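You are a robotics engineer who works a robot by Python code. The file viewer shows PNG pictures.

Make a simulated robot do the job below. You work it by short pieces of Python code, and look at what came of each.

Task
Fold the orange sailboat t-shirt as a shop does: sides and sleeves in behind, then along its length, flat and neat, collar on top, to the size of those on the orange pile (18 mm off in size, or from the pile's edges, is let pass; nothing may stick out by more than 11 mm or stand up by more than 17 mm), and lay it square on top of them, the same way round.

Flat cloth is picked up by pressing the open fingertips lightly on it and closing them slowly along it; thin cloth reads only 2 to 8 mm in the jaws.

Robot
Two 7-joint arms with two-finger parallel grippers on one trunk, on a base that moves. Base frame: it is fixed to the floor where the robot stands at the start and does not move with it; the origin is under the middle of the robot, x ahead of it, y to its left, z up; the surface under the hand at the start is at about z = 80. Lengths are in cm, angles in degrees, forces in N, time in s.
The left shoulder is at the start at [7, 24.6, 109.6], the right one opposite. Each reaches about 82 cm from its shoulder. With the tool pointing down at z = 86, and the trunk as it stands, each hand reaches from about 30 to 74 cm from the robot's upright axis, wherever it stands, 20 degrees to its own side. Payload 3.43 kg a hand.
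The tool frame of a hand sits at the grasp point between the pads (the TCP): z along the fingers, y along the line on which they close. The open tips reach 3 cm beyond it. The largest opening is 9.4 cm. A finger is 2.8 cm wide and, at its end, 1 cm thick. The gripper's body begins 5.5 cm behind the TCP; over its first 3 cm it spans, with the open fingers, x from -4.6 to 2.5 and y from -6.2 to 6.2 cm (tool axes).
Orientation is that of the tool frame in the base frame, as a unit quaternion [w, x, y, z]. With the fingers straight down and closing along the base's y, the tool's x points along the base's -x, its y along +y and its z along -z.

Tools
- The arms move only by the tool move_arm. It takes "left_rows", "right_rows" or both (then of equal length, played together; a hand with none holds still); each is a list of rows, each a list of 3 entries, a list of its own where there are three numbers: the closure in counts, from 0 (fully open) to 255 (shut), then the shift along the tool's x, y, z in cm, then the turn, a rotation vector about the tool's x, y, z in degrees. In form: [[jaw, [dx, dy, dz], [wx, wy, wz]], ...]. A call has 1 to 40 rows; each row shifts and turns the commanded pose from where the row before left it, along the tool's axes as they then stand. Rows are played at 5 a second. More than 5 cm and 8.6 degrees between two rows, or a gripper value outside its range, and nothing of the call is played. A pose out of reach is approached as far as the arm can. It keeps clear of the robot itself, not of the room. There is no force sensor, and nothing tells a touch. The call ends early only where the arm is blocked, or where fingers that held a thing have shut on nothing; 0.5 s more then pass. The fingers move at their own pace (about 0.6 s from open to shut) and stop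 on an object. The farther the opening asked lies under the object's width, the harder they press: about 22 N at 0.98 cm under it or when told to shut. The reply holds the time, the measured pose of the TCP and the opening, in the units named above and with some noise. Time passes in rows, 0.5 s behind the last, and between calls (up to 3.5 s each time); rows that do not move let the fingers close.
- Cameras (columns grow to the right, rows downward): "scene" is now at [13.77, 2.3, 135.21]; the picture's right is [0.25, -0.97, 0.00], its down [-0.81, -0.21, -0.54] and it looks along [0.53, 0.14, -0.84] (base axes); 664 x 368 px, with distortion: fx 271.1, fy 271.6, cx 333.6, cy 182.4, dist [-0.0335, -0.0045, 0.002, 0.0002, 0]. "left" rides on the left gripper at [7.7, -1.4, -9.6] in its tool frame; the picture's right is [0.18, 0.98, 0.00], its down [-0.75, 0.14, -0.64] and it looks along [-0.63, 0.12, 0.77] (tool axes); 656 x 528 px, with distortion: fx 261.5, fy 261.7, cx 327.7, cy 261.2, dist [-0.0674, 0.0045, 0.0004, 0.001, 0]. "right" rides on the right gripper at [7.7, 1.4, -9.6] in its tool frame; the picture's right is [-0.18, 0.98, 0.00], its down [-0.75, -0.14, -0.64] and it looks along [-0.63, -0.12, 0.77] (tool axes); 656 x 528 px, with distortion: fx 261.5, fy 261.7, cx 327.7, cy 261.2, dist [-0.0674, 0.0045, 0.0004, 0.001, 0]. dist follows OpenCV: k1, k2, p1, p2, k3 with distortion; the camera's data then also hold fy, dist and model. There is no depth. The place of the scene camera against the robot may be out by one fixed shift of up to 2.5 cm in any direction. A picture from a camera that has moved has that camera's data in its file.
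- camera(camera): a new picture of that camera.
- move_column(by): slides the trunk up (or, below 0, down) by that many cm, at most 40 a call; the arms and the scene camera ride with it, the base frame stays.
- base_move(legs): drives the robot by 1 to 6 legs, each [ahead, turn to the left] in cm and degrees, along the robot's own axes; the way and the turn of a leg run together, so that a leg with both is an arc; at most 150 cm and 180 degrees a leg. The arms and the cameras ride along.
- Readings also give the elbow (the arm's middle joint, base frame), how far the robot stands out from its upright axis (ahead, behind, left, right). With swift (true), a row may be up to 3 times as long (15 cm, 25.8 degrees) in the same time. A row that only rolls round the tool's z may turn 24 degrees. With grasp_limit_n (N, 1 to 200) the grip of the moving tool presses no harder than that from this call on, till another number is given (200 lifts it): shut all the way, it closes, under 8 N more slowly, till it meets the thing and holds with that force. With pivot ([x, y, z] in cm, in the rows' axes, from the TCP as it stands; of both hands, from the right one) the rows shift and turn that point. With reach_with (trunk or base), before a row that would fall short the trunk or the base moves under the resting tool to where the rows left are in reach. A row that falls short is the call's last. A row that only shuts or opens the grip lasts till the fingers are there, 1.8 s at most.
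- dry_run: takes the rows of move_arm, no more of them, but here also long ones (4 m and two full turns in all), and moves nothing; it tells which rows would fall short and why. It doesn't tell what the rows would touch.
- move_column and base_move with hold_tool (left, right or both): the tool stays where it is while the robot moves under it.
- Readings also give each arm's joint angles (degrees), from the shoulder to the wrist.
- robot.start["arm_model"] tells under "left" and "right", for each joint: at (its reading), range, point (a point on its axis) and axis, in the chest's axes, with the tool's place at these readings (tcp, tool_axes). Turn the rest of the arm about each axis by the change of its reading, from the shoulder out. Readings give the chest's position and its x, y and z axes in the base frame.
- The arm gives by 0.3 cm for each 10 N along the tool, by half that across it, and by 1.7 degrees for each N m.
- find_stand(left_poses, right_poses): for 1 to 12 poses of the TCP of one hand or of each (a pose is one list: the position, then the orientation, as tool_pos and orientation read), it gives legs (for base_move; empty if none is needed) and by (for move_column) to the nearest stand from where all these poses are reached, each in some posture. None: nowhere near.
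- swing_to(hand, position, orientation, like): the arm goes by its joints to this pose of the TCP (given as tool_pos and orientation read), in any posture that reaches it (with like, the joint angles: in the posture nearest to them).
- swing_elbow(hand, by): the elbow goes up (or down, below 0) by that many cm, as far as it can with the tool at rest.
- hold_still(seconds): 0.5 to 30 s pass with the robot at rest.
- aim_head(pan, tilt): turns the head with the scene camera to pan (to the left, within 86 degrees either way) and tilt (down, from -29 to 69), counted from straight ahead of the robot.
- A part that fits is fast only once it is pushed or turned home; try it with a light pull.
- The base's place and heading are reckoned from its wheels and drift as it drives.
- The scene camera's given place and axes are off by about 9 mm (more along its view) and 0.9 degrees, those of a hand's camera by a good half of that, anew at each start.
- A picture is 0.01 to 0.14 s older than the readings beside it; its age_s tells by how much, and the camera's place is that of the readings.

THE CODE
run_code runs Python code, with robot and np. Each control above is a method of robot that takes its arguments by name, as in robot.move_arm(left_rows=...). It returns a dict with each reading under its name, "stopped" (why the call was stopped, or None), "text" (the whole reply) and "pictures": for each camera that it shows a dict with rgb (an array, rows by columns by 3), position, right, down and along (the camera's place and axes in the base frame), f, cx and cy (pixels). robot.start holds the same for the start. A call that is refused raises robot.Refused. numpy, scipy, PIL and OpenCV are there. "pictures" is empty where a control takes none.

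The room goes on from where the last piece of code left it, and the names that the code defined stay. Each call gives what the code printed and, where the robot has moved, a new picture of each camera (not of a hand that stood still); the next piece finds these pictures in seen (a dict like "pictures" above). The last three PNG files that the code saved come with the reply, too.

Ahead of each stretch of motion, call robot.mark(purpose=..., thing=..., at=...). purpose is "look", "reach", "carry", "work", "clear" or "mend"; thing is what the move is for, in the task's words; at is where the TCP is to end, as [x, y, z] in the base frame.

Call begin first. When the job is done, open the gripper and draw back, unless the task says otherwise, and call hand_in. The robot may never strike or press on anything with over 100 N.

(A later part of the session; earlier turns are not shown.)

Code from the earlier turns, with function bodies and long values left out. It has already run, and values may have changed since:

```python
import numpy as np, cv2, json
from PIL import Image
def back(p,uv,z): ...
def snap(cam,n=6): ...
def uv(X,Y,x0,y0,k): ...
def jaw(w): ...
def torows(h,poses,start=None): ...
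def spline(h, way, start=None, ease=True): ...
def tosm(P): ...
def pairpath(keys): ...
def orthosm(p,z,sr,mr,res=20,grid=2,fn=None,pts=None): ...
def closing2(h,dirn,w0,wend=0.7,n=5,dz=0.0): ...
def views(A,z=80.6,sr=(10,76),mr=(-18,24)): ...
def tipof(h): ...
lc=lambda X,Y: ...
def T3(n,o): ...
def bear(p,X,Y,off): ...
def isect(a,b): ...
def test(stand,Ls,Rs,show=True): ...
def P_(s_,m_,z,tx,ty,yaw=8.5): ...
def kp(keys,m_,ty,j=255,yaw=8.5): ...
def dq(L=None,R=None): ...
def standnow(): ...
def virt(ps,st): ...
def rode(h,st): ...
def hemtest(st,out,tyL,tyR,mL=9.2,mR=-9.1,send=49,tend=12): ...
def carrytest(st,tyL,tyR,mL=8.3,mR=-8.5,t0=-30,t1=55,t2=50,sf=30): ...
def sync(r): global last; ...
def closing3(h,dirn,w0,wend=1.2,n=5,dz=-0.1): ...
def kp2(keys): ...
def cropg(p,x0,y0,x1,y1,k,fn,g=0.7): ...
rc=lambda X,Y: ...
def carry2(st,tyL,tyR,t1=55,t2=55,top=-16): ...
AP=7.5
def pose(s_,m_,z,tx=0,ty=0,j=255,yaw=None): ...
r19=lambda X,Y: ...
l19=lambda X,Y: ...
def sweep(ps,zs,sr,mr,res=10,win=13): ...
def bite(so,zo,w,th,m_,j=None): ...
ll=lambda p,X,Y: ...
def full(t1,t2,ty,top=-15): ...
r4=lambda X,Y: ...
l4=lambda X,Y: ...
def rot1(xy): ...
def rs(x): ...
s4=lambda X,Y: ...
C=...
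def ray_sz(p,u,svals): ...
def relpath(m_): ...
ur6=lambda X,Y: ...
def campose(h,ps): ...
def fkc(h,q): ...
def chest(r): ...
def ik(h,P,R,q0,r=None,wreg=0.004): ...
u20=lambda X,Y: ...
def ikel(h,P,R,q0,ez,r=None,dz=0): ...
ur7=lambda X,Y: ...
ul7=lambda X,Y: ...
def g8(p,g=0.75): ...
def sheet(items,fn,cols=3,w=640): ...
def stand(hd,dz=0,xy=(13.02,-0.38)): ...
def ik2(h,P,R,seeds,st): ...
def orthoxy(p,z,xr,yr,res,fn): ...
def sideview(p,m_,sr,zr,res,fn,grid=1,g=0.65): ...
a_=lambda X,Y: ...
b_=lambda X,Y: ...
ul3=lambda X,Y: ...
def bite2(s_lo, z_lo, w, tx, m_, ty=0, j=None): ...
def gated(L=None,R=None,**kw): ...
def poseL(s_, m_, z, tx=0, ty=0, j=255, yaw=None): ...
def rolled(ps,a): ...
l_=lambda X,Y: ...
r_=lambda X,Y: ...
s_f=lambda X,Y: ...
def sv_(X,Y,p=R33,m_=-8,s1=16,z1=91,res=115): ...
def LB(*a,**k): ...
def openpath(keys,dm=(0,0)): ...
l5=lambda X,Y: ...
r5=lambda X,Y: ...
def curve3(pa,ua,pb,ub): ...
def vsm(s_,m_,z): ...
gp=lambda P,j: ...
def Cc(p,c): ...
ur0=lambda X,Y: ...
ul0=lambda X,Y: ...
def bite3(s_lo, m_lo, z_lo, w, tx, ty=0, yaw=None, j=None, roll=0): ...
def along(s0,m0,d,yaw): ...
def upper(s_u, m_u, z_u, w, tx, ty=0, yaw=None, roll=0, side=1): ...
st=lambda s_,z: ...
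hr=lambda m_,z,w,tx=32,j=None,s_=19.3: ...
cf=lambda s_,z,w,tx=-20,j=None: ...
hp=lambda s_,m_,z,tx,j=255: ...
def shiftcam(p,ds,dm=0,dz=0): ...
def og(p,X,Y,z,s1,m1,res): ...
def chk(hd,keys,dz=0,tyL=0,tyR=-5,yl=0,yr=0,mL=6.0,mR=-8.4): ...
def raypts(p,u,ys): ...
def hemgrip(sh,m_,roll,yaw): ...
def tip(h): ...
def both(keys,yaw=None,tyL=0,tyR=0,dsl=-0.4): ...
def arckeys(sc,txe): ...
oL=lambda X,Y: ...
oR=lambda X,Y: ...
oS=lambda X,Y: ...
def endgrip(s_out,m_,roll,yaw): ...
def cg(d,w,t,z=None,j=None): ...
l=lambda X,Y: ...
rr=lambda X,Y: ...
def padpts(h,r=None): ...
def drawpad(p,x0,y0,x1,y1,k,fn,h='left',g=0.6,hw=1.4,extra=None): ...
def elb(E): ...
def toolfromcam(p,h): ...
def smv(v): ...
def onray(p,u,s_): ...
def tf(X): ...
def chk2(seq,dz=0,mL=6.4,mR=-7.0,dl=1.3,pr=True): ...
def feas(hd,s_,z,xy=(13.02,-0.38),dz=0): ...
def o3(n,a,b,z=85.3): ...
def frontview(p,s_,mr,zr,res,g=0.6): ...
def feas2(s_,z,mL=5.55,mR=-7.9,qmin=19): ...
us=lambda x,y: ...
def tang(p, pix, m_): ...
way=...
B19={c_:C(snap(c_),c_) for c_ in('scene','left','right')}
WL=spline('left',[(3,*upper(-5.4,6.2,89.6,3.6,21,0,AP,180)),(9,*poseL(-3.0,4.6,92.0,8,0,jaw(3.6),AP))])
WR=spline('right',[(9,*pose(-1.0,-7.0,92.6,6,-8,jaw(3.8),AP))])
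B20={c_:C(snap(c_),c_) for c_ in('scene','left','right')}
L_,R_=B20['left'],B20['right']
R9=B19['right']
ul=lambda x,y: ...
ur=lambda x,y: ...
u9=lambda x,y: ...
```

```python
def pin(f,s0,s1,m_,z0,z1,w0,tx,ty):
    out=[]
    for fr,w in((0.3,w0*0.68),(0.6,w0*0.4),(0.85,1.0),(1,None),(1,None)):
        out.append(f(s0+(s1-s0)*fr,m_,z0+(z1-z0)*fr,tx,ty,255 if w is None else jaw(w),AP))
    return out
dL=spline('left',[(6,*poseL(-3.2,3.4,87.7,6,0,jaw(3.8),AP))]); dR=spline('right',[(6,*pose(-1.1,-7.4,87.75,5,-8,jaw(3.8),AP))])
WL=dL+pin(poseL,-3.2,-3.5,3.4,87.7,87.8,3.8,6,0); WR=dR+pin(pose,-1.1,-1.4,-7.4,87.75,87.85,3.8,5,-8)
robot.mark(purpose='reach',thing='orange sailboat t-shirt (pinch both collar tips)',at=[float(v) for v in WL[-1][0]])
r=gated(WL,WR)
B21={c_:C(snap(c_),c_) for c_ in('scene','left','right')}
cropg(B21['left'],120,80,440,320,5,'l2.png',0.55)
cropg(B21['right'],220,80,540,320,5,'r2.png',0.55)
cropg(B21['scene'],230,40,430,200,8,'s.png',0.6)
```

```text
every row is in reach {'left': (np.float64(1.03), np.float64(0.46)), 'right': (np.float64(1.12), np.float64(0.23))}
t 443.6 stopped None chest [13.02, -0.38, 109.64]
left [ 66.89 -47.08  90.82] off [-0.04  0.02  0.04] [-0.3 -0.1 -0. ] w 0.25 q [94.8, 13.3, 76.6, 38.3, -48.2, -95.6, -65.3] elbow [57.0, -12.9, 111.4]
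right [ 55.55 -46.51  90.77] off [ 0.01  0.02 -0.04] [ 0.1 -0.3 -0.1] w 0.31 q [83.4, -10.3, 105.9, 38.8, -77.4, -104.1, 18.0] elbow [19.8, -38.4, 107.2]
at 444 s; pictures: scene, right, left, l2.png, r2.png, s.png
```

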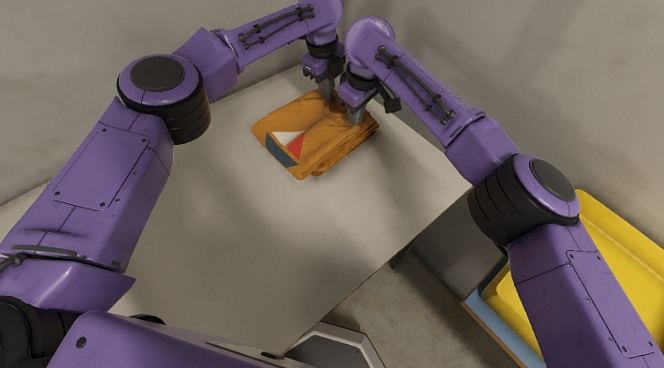

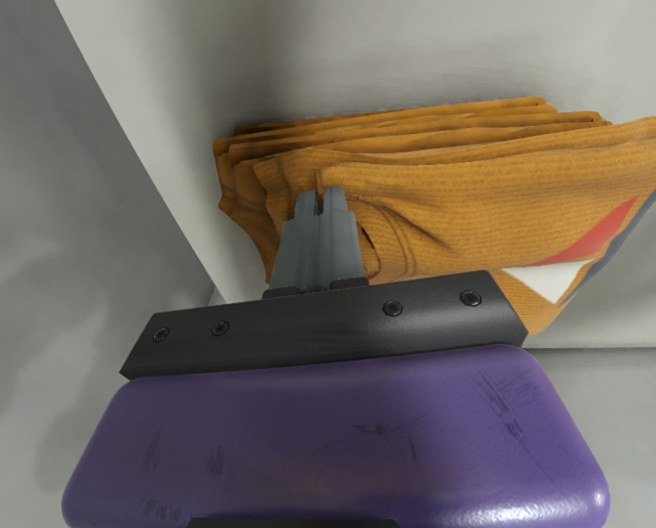

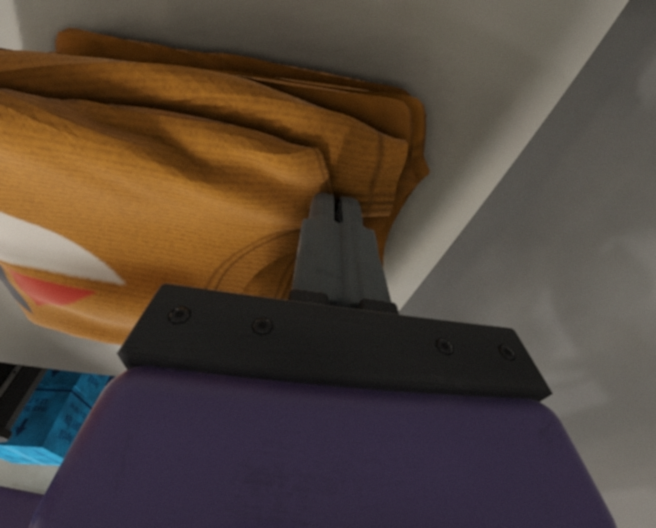

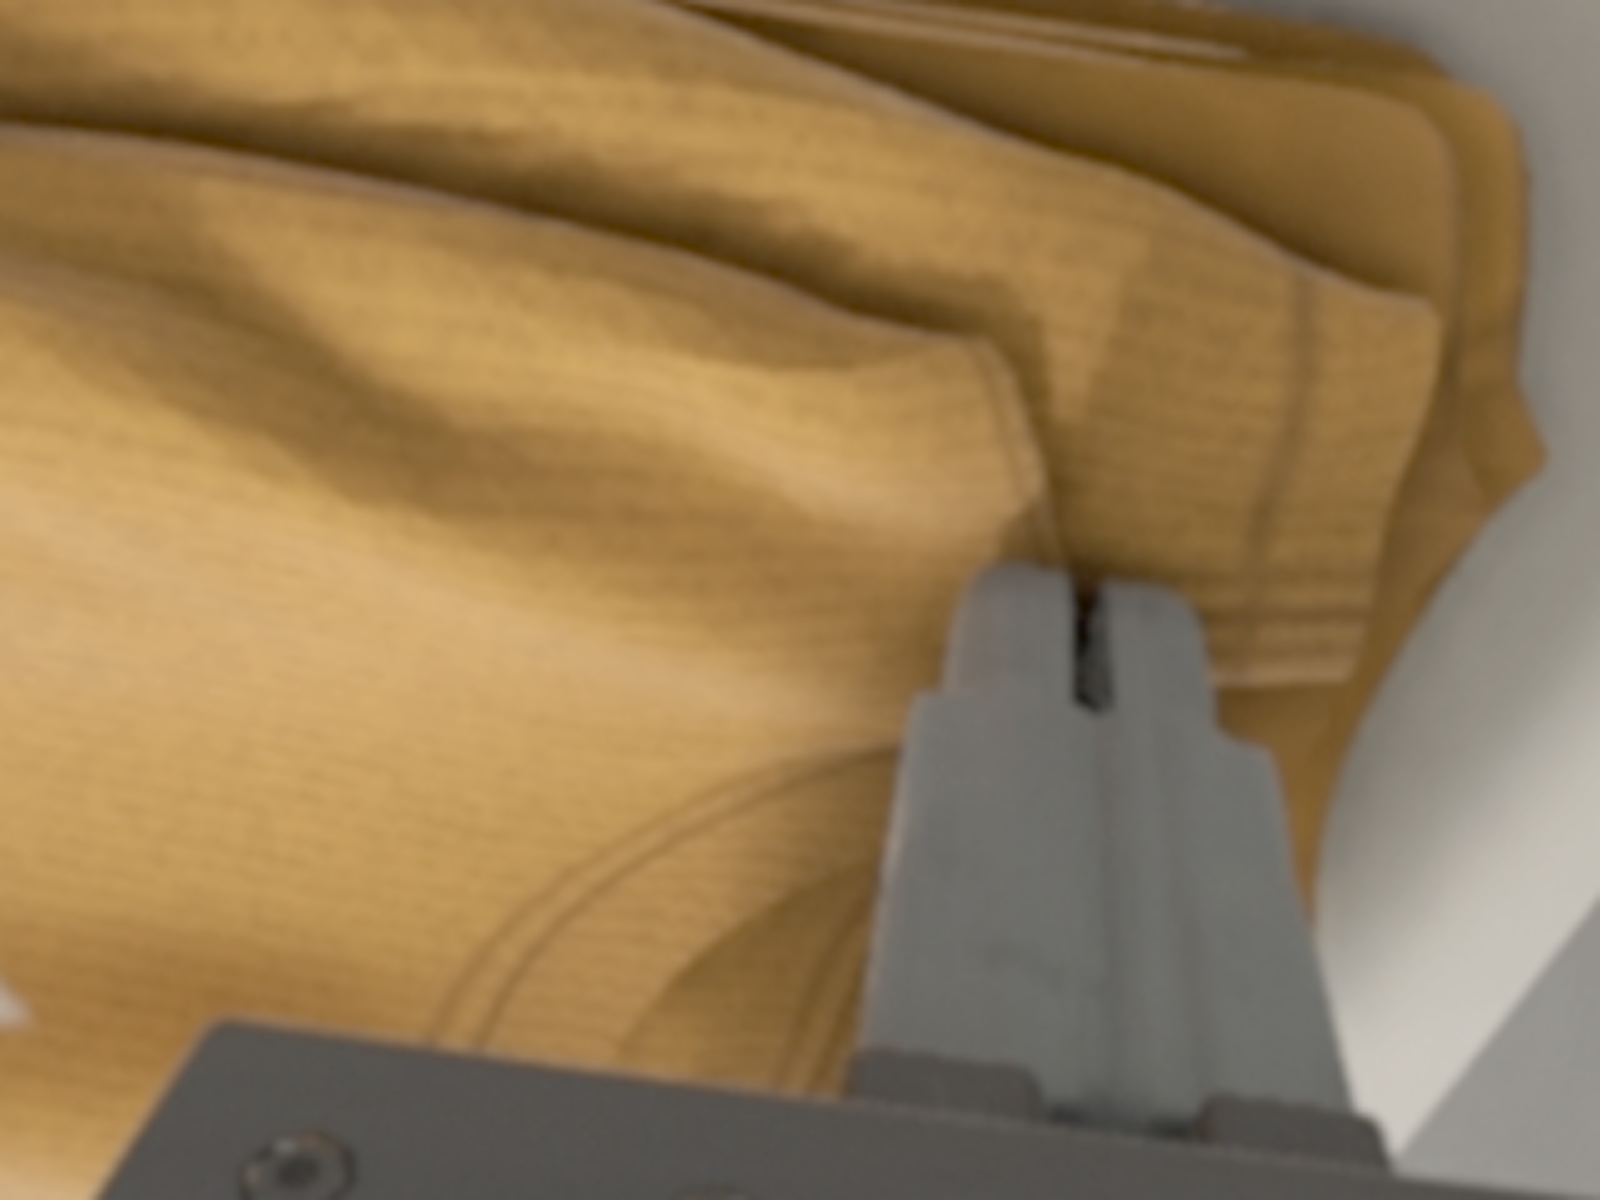

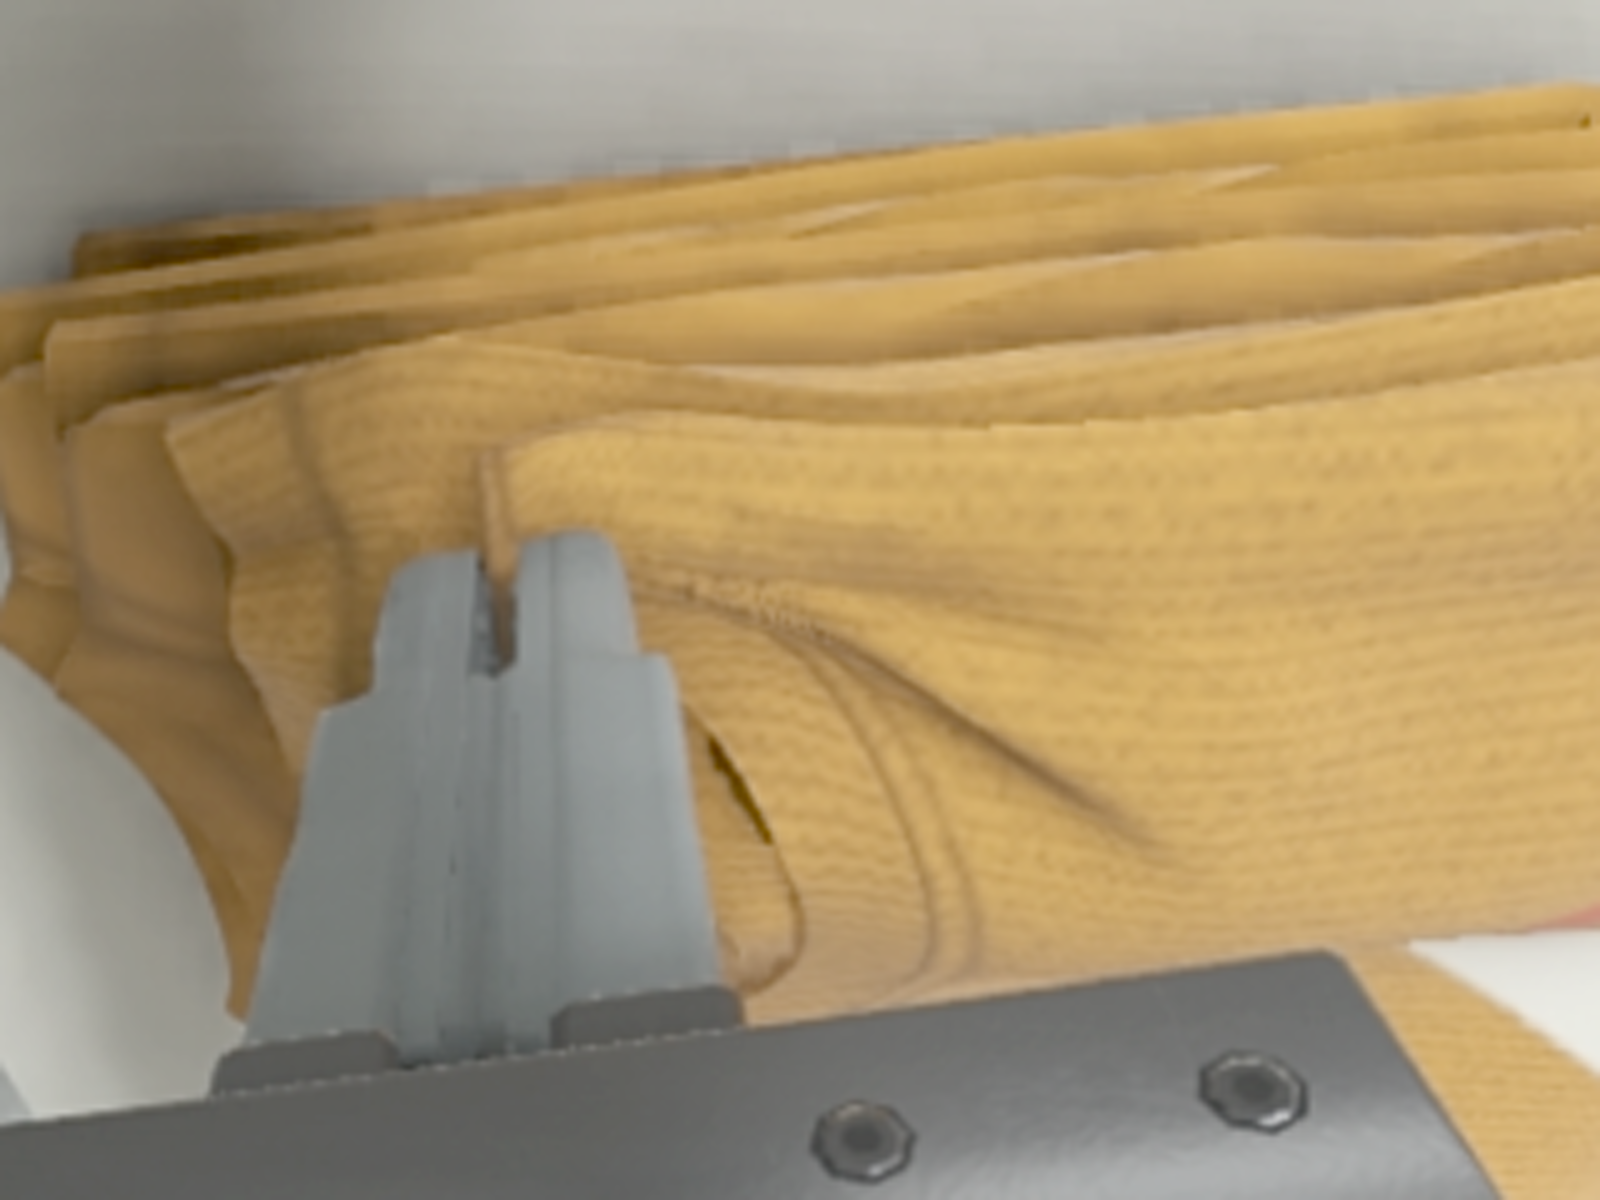

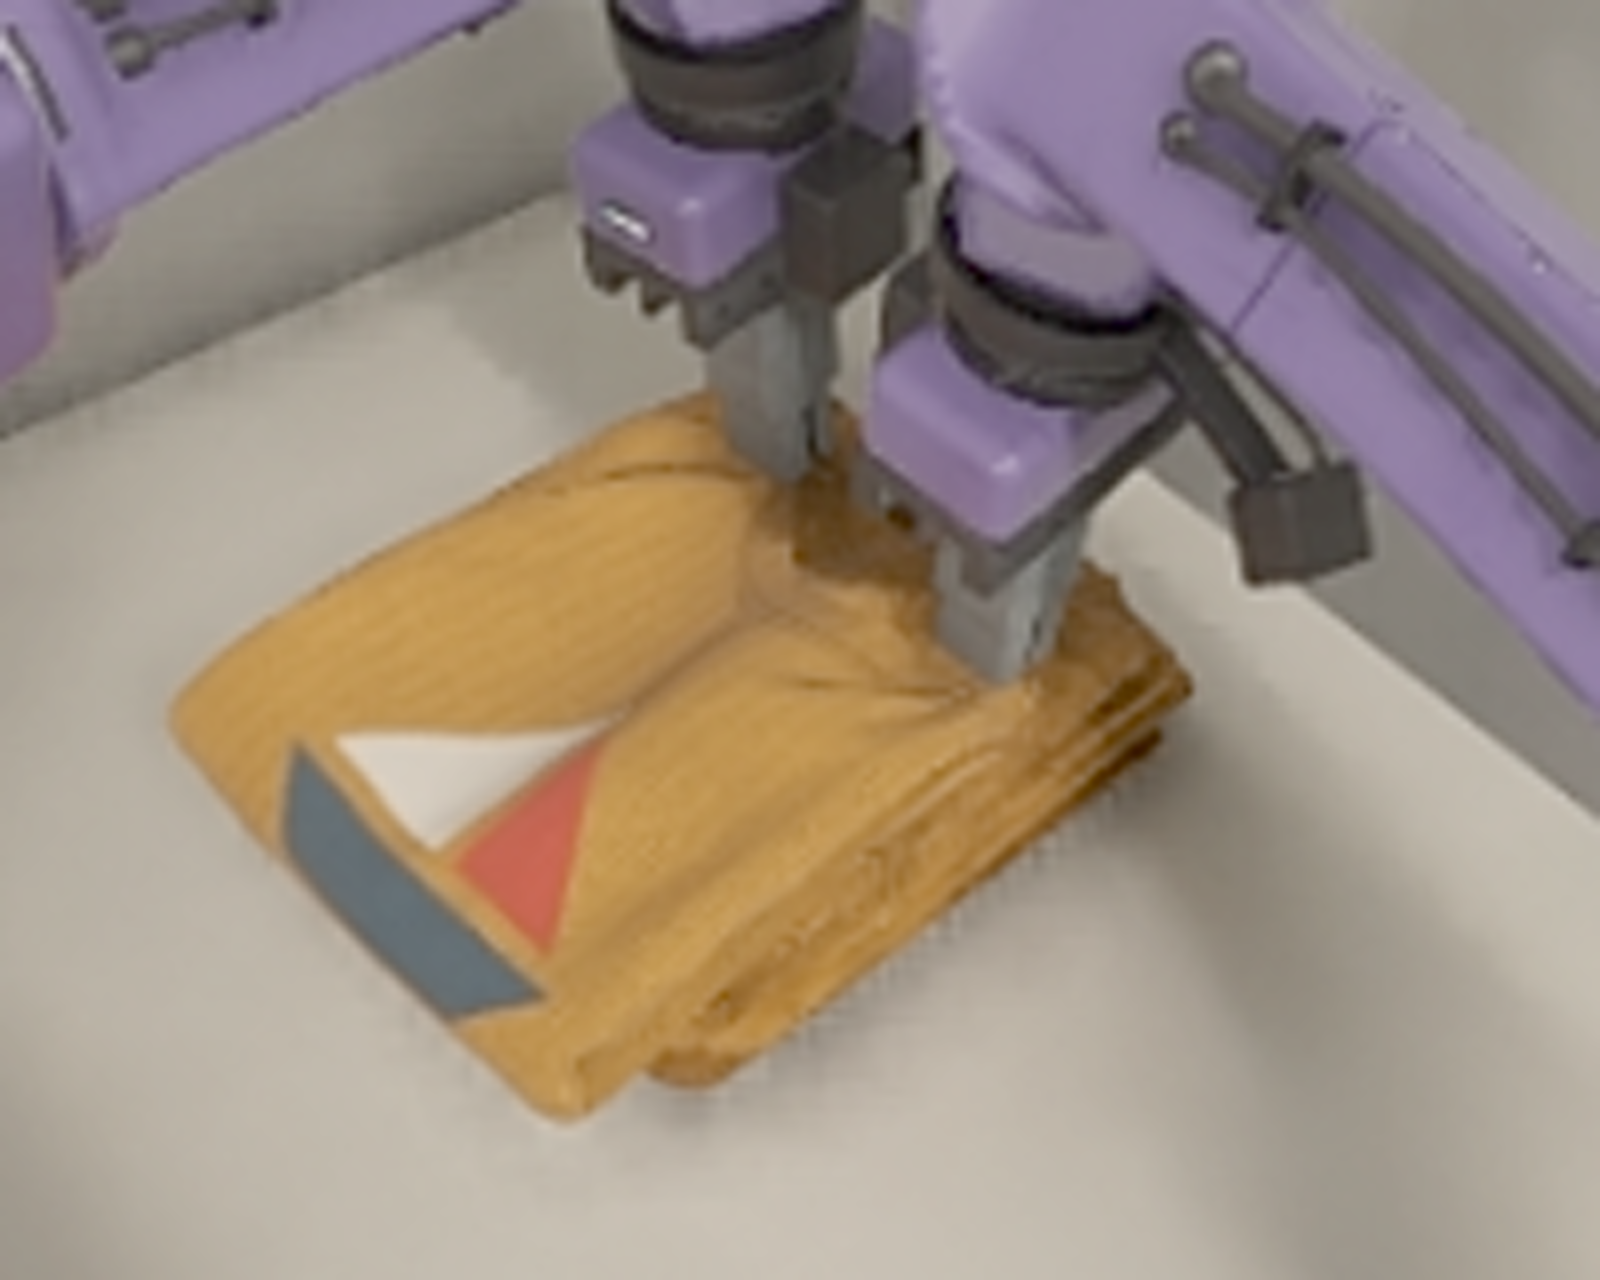

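```python
WL=spline('left',[(3,*poseL(-4.0,3.7,89.2,8,0,255,AP)),(10,*poseL(-6.2,4.5,89.9,12,0,255,AP))]); WR=spline('right',[(3,*pose(-2.1,-7.5,89.3,6,-8,255,AP)),(10,*pose(-5.2,-7.8,89.9,10,-8,255,AP))])
robot.mark(purpose='work',thing='orange sailboat t-shirt (draw the top half forward over the hem)',at=[float(v) for v in WL[-1][0]])
r=gated(WL,WR)
B22={c_:C(snap(c_),c_) for c_ in('scene','left','right')}
cropg(B22['left'],0,40,440,380,4,'l2.png',0.55)
cropg(B22['right'],216,60,656,360,4,'r2.png',0.55)
cropg(B22['scene'],230,40,430,200,8,'s.png',0.6)
```

```text
every row is in reach {'left': (np.float64(0.59), np.float64(0.8)), 'right': (np.float64(0.64), np.float64(0.68))}
t 446.1 stopped None chest [13.03, -0.38, 109.64]
left [ 68.29 -49.32  92.83] off [-0.04  0.   -0.  ] [ 0.2 -0.1  0. ] w 0.25 q [95.1, 9.5, 77.6, 29.6, -48.5, -91.8, -71.7] elbow [55.5, -14.1, 111.6]
right [ 55.61 -50.1   92.78] off [ 0.01 -0.   -0.05] [-0.1 -0.  -0. ] w 0.28 q [87.1, -11.8, 103.9, 32.3, -79.1, -101.7, 12.2] elbow [20.4, -37.91, 109.0]
at 447 s; pictures: scene, right, left, l2.png, r2.png, s.png
```

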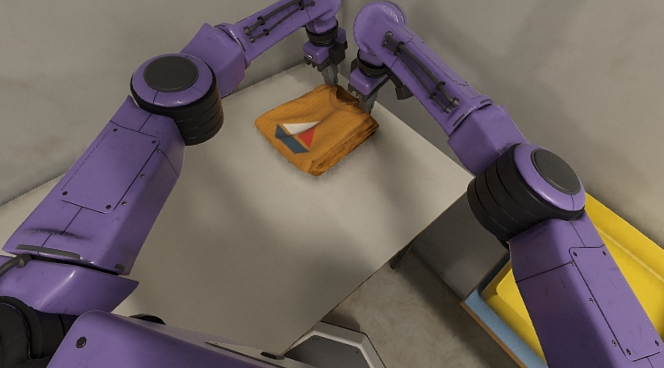

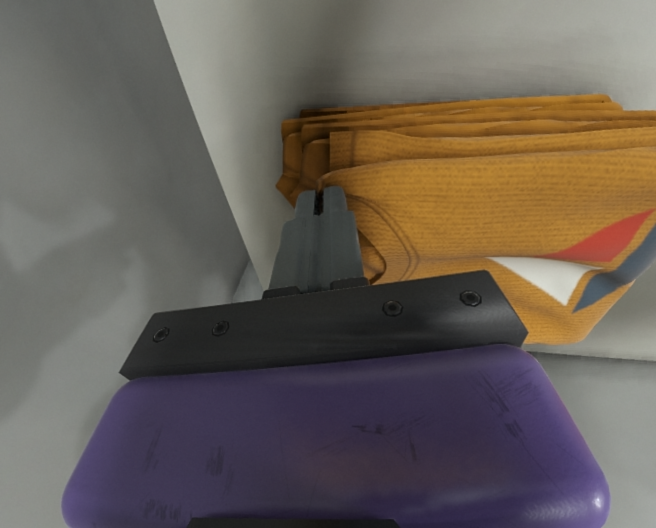

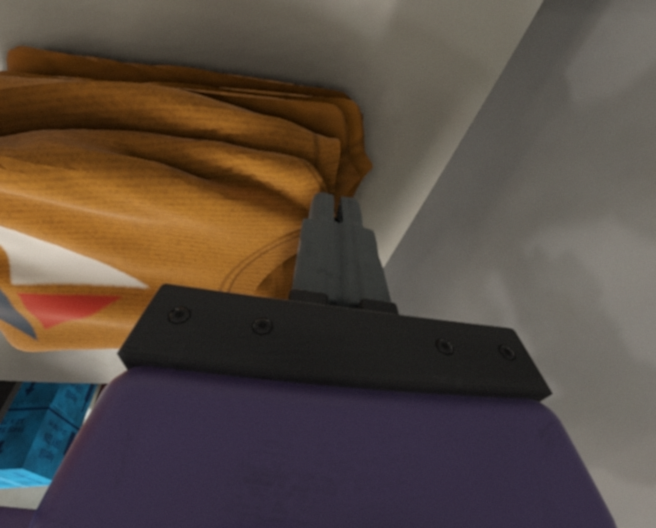

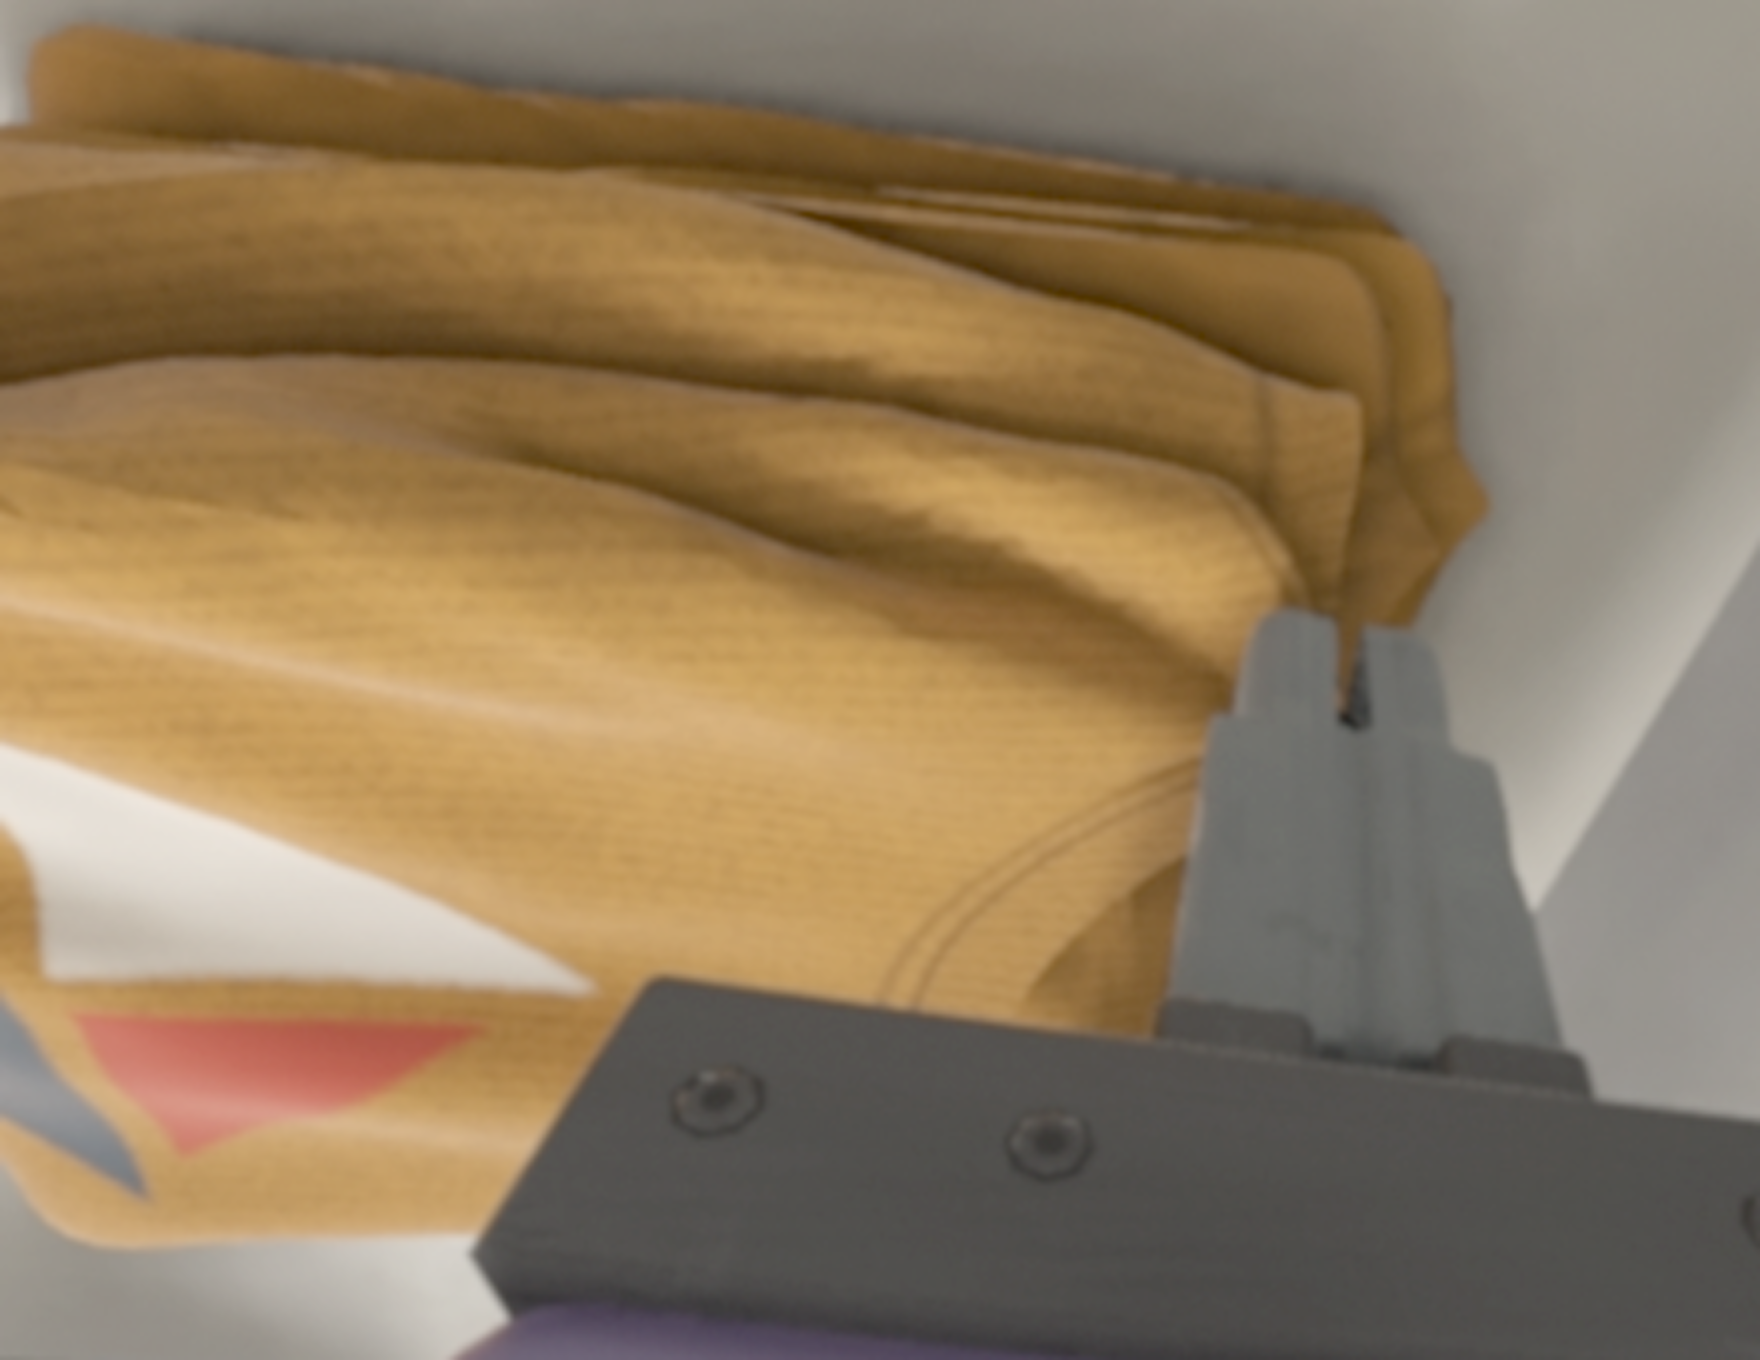

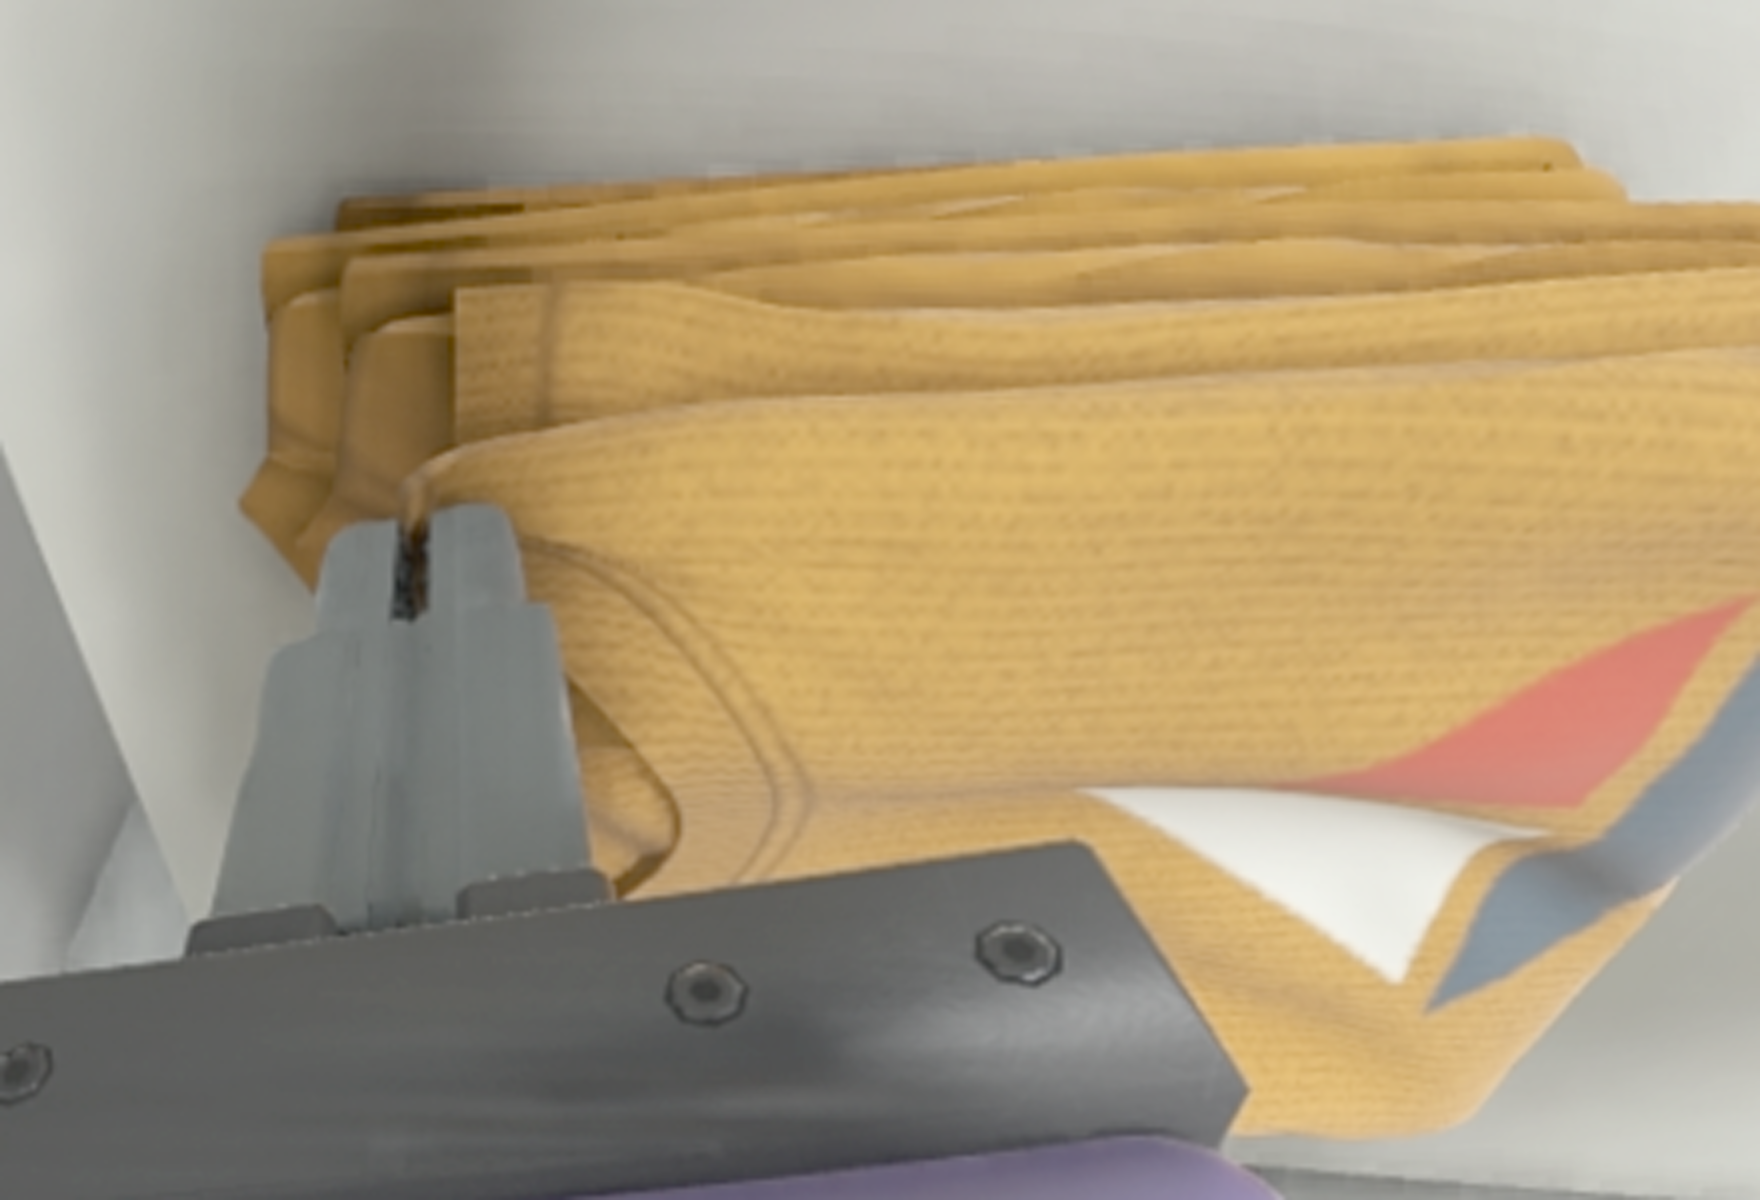

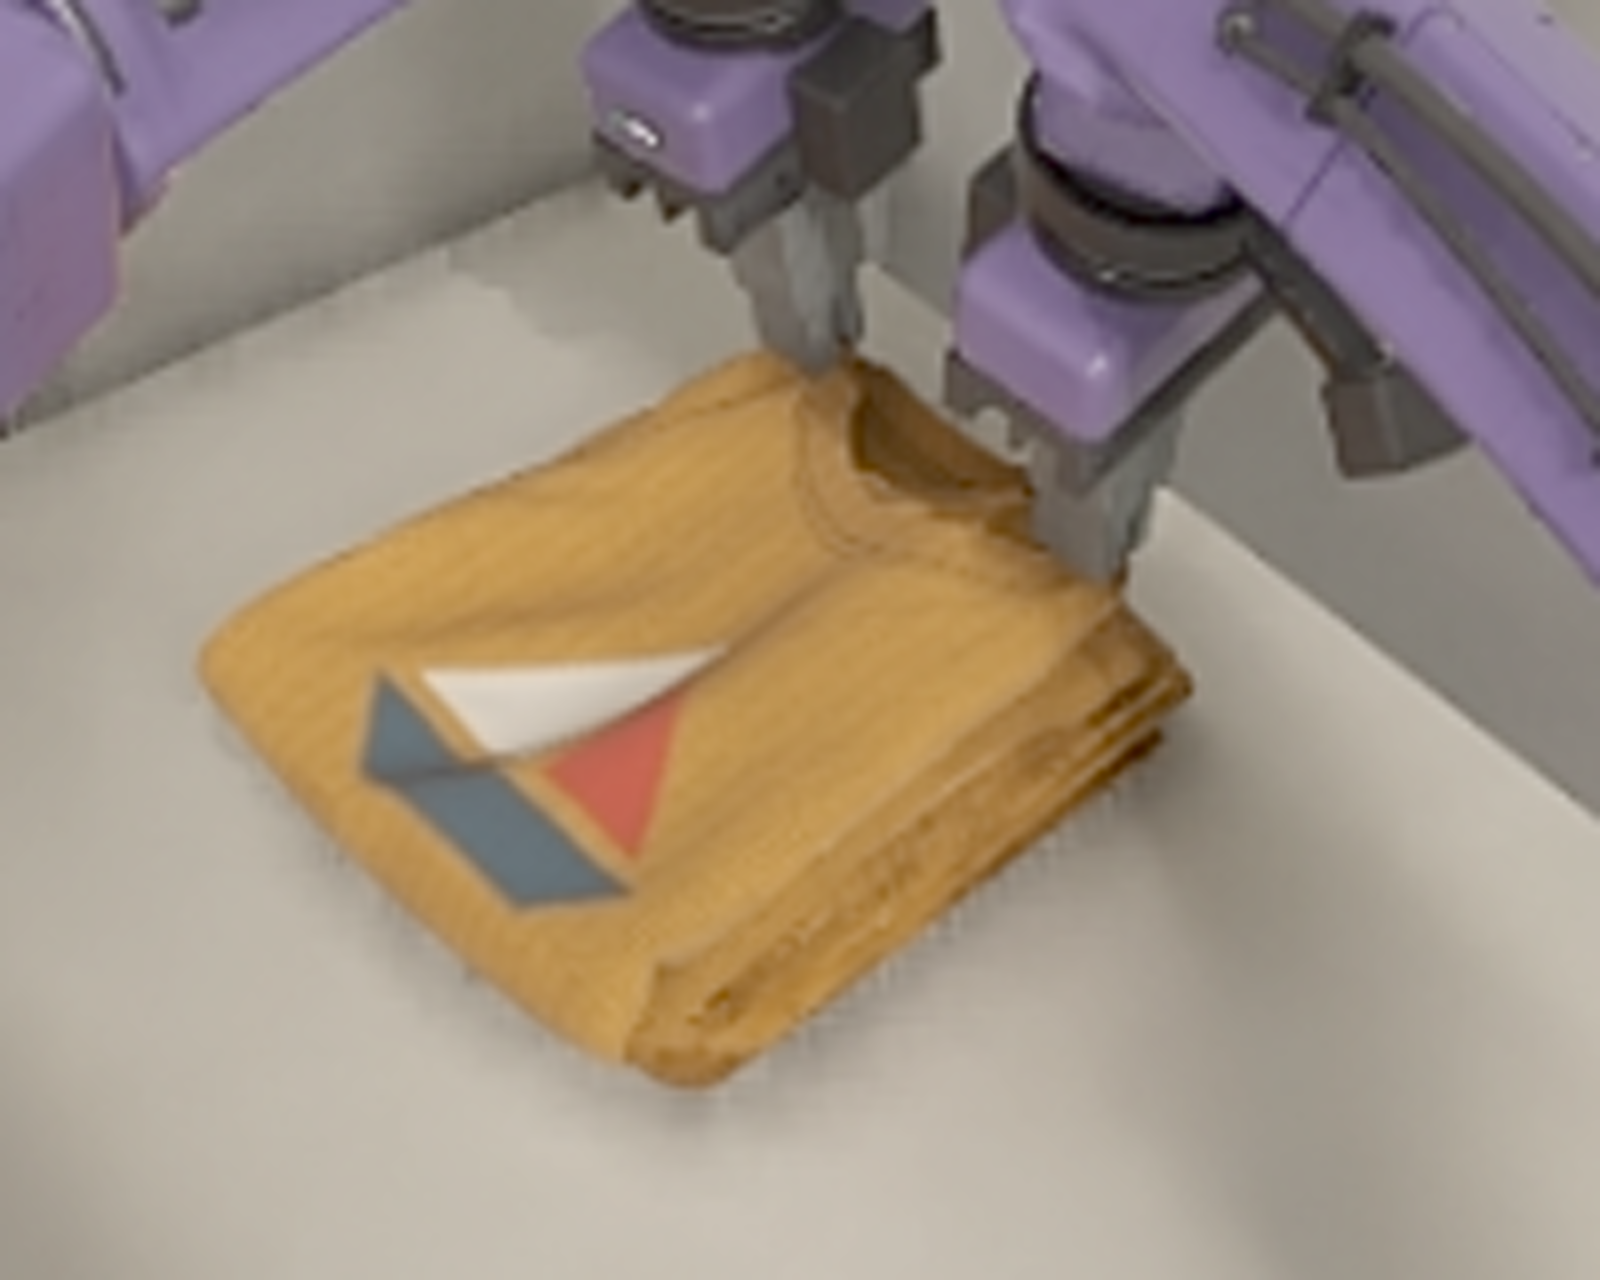

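```python
L_,R_=B22['left'],B22['right']; S2=dict(B22['scene']); S2['cx']-=0.6; S2['cy']+=0.7
ul=lambda x,y:(L_,uv(x,y,0,40,4)); ur=lambda x,y:(R_,uv(x,y,216,60,4)); us=lambda x,y:(S2,uv(x,y,230,40,8))
T3('sail top',[ul(598,988),ur(1078,790)]); T3('sail mid',[ul(47,978),ur(1552,833)]); T3('red mid',[ul(76,1016),ur(1585,806)])
T3('red near',[ul(187,1158),us(635,860)]); T3('hull near',[ul(152,1200),us(633,890)]); T3('sail far',[ur(1400,983),us(420,673)]); T3('hull far',[ur(1425,1015),us(381,672)])
print('far flap out',tosm(back(L_,np.array([ul(1358,398)[1]]),87.2)[0]).round(1),'near flap out',tosm(back(R_,np.array([ur(456,288)[1]]),86.7)[0]).round(1))
print('far shoulder',[tosm(back(L_,np.array([ul(1228,487)[1]]),z)[0]).round(1) for z in(88,89)])
o=[orthosm(p,88.3,(-14,20),(-14,14),res=18,grid=2) for p in(L_,R_,S2)]
Image.fromarray(np.hstack(o)).save('o.png')
o=[orthosm(p,87.0,(-14,20),(-14,14),res=18,grid=2) for p in(L_,R_,S2)]
Image.fromarray(np.hstack(o)).save('o2.png')
```

```text
sail top [ 4.61 -2.34] z 88.74 err 0.6
sail mid [12.05 -1.66] z 89.21 err 0.3
red mid [12.05 -2.44] z 89.27 err 1.2
red near [12.4  -6.39] z 88.91 err 1.3
hull near [13.29 -7.27] z 89.16 err 1.7
sail far [11.86  3.04] z 89.13 err 0.4
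hull far [12.64  3.83] z 89.3 err 1.3
far flap out [-6.5  7.7] near flap out [ -4.8 -10.8]
far shoulder [array([-4.7,  6.5]), array([-4.5,  6.9])]
at 447 s; pictures: o.png, o2.png
```

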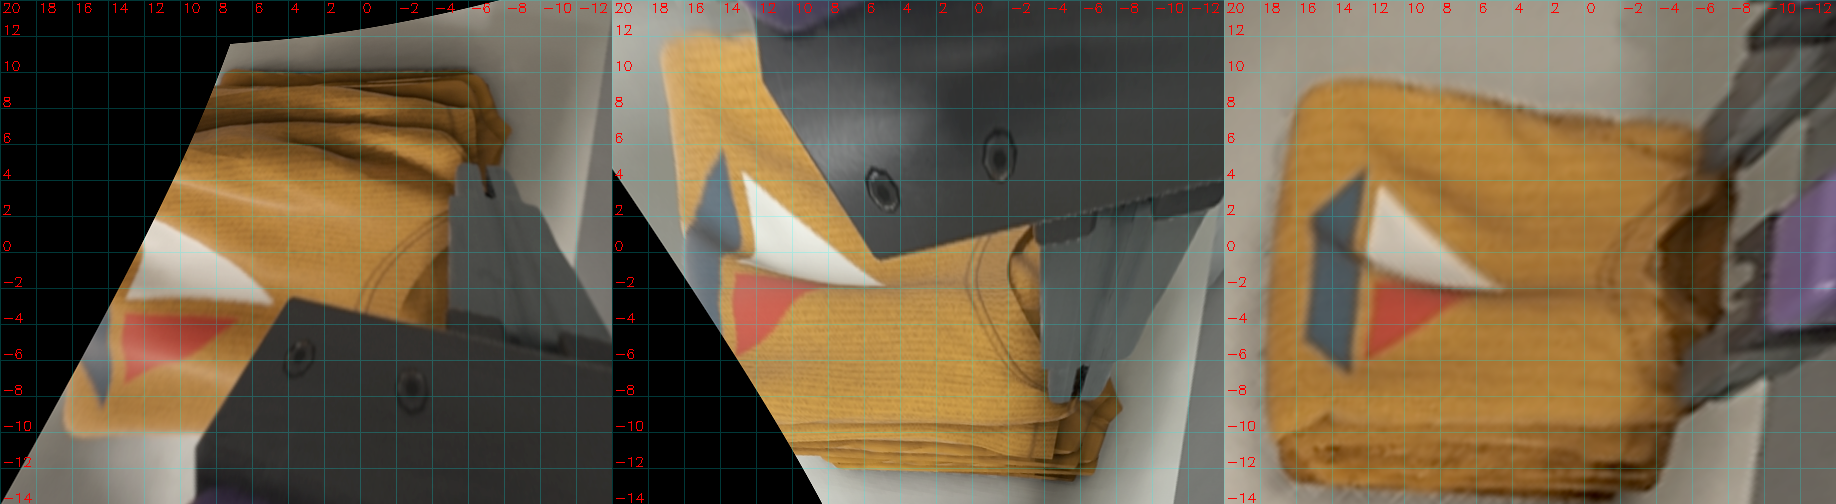

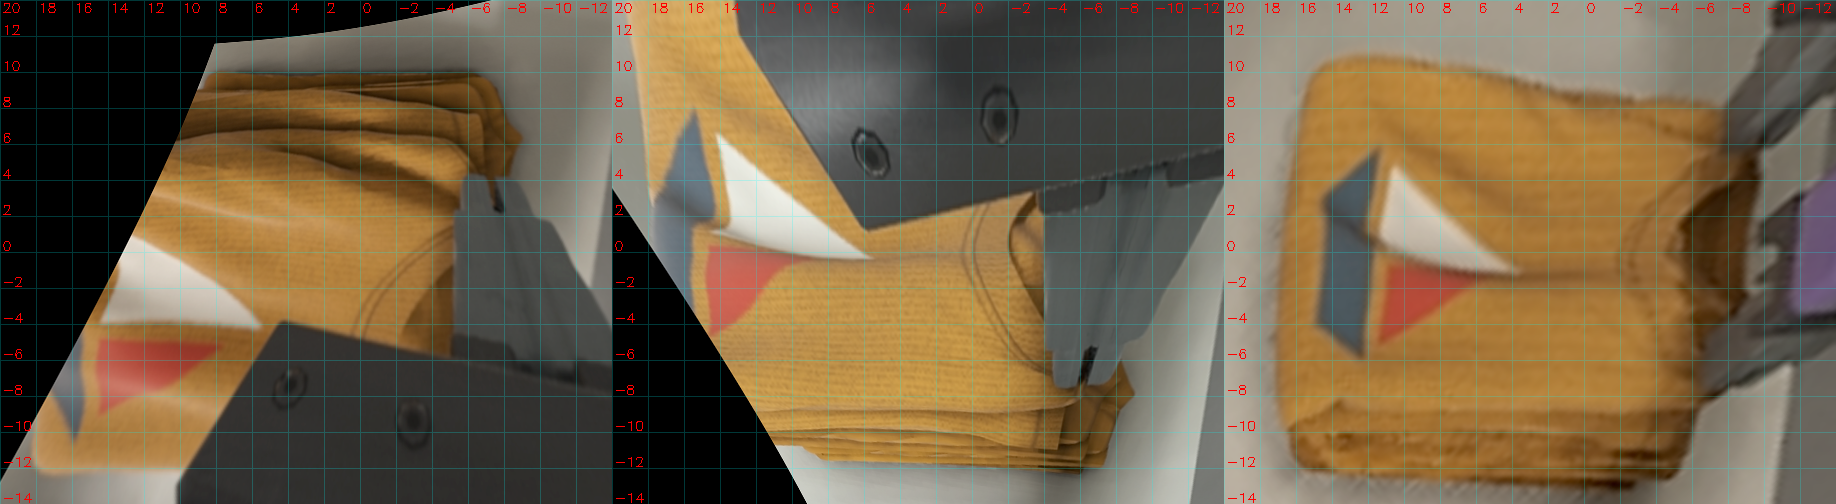

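```python
WL=spline('left',[(5,*poseL(-7.3,5.0,89.6,16,0,255,AP)),(8,*poseL(-7.7,5.1,88.5,17,0,255,AP))]); WR=spline('right',[(5,*pose(-6.8,-7.5,89.6,13,-8,255,AP)),(8,*pose(-7.3,-7.4,88.5,15,-8,255,AP))])
robot.mark(purpose='work',thing='orange sailboat t-shirt (draw the top half forward over the hem)',at=[float(v) for v in WL[-1][0]])
r=gated(WL,WR)
B23={c_:C(snap(c_),c_) for c_ in('scene','left','right')}
cropg(B23['left'],0,40,440,380,4,'l2.png',0.55)
cropg(B23['right'],216,60,656,360,4,'r2.png',0.55)
cropg(B23['scene'],230,40,430,200,8,'s.png',0.6)
```

```text
every row is in reach {'left': (np.float64(0.45), np.float64(1.01)), 'right': (np.float64(0.46), np.float64(0.84))}
t 448.7 stopped None chest [13.02, -0.38, 109.64]
left [ 69.07 -50.55  91.41] off [-0.02 -0.07  0.04] [ 0.2  0.1 -0.1] w 0.25 q [93.5, 10.1, 77.2, 29.4, -50.6, -83.6, -76.1] elbow [55.8, -14.0, 110.7]
right [ 56.31 -51.87  91.32] off [ 0.07  0.01 -0.05] [0.3 0.1 0. ] w 0.28 q [87.1, -15.0, 100.2, 25.8, -83.3, -95.0, 6.9] elbow [21.3, -36.5, 108.8]
at 452 s; pictures: scene, right, left, l2.png, r2.png, s.png
```

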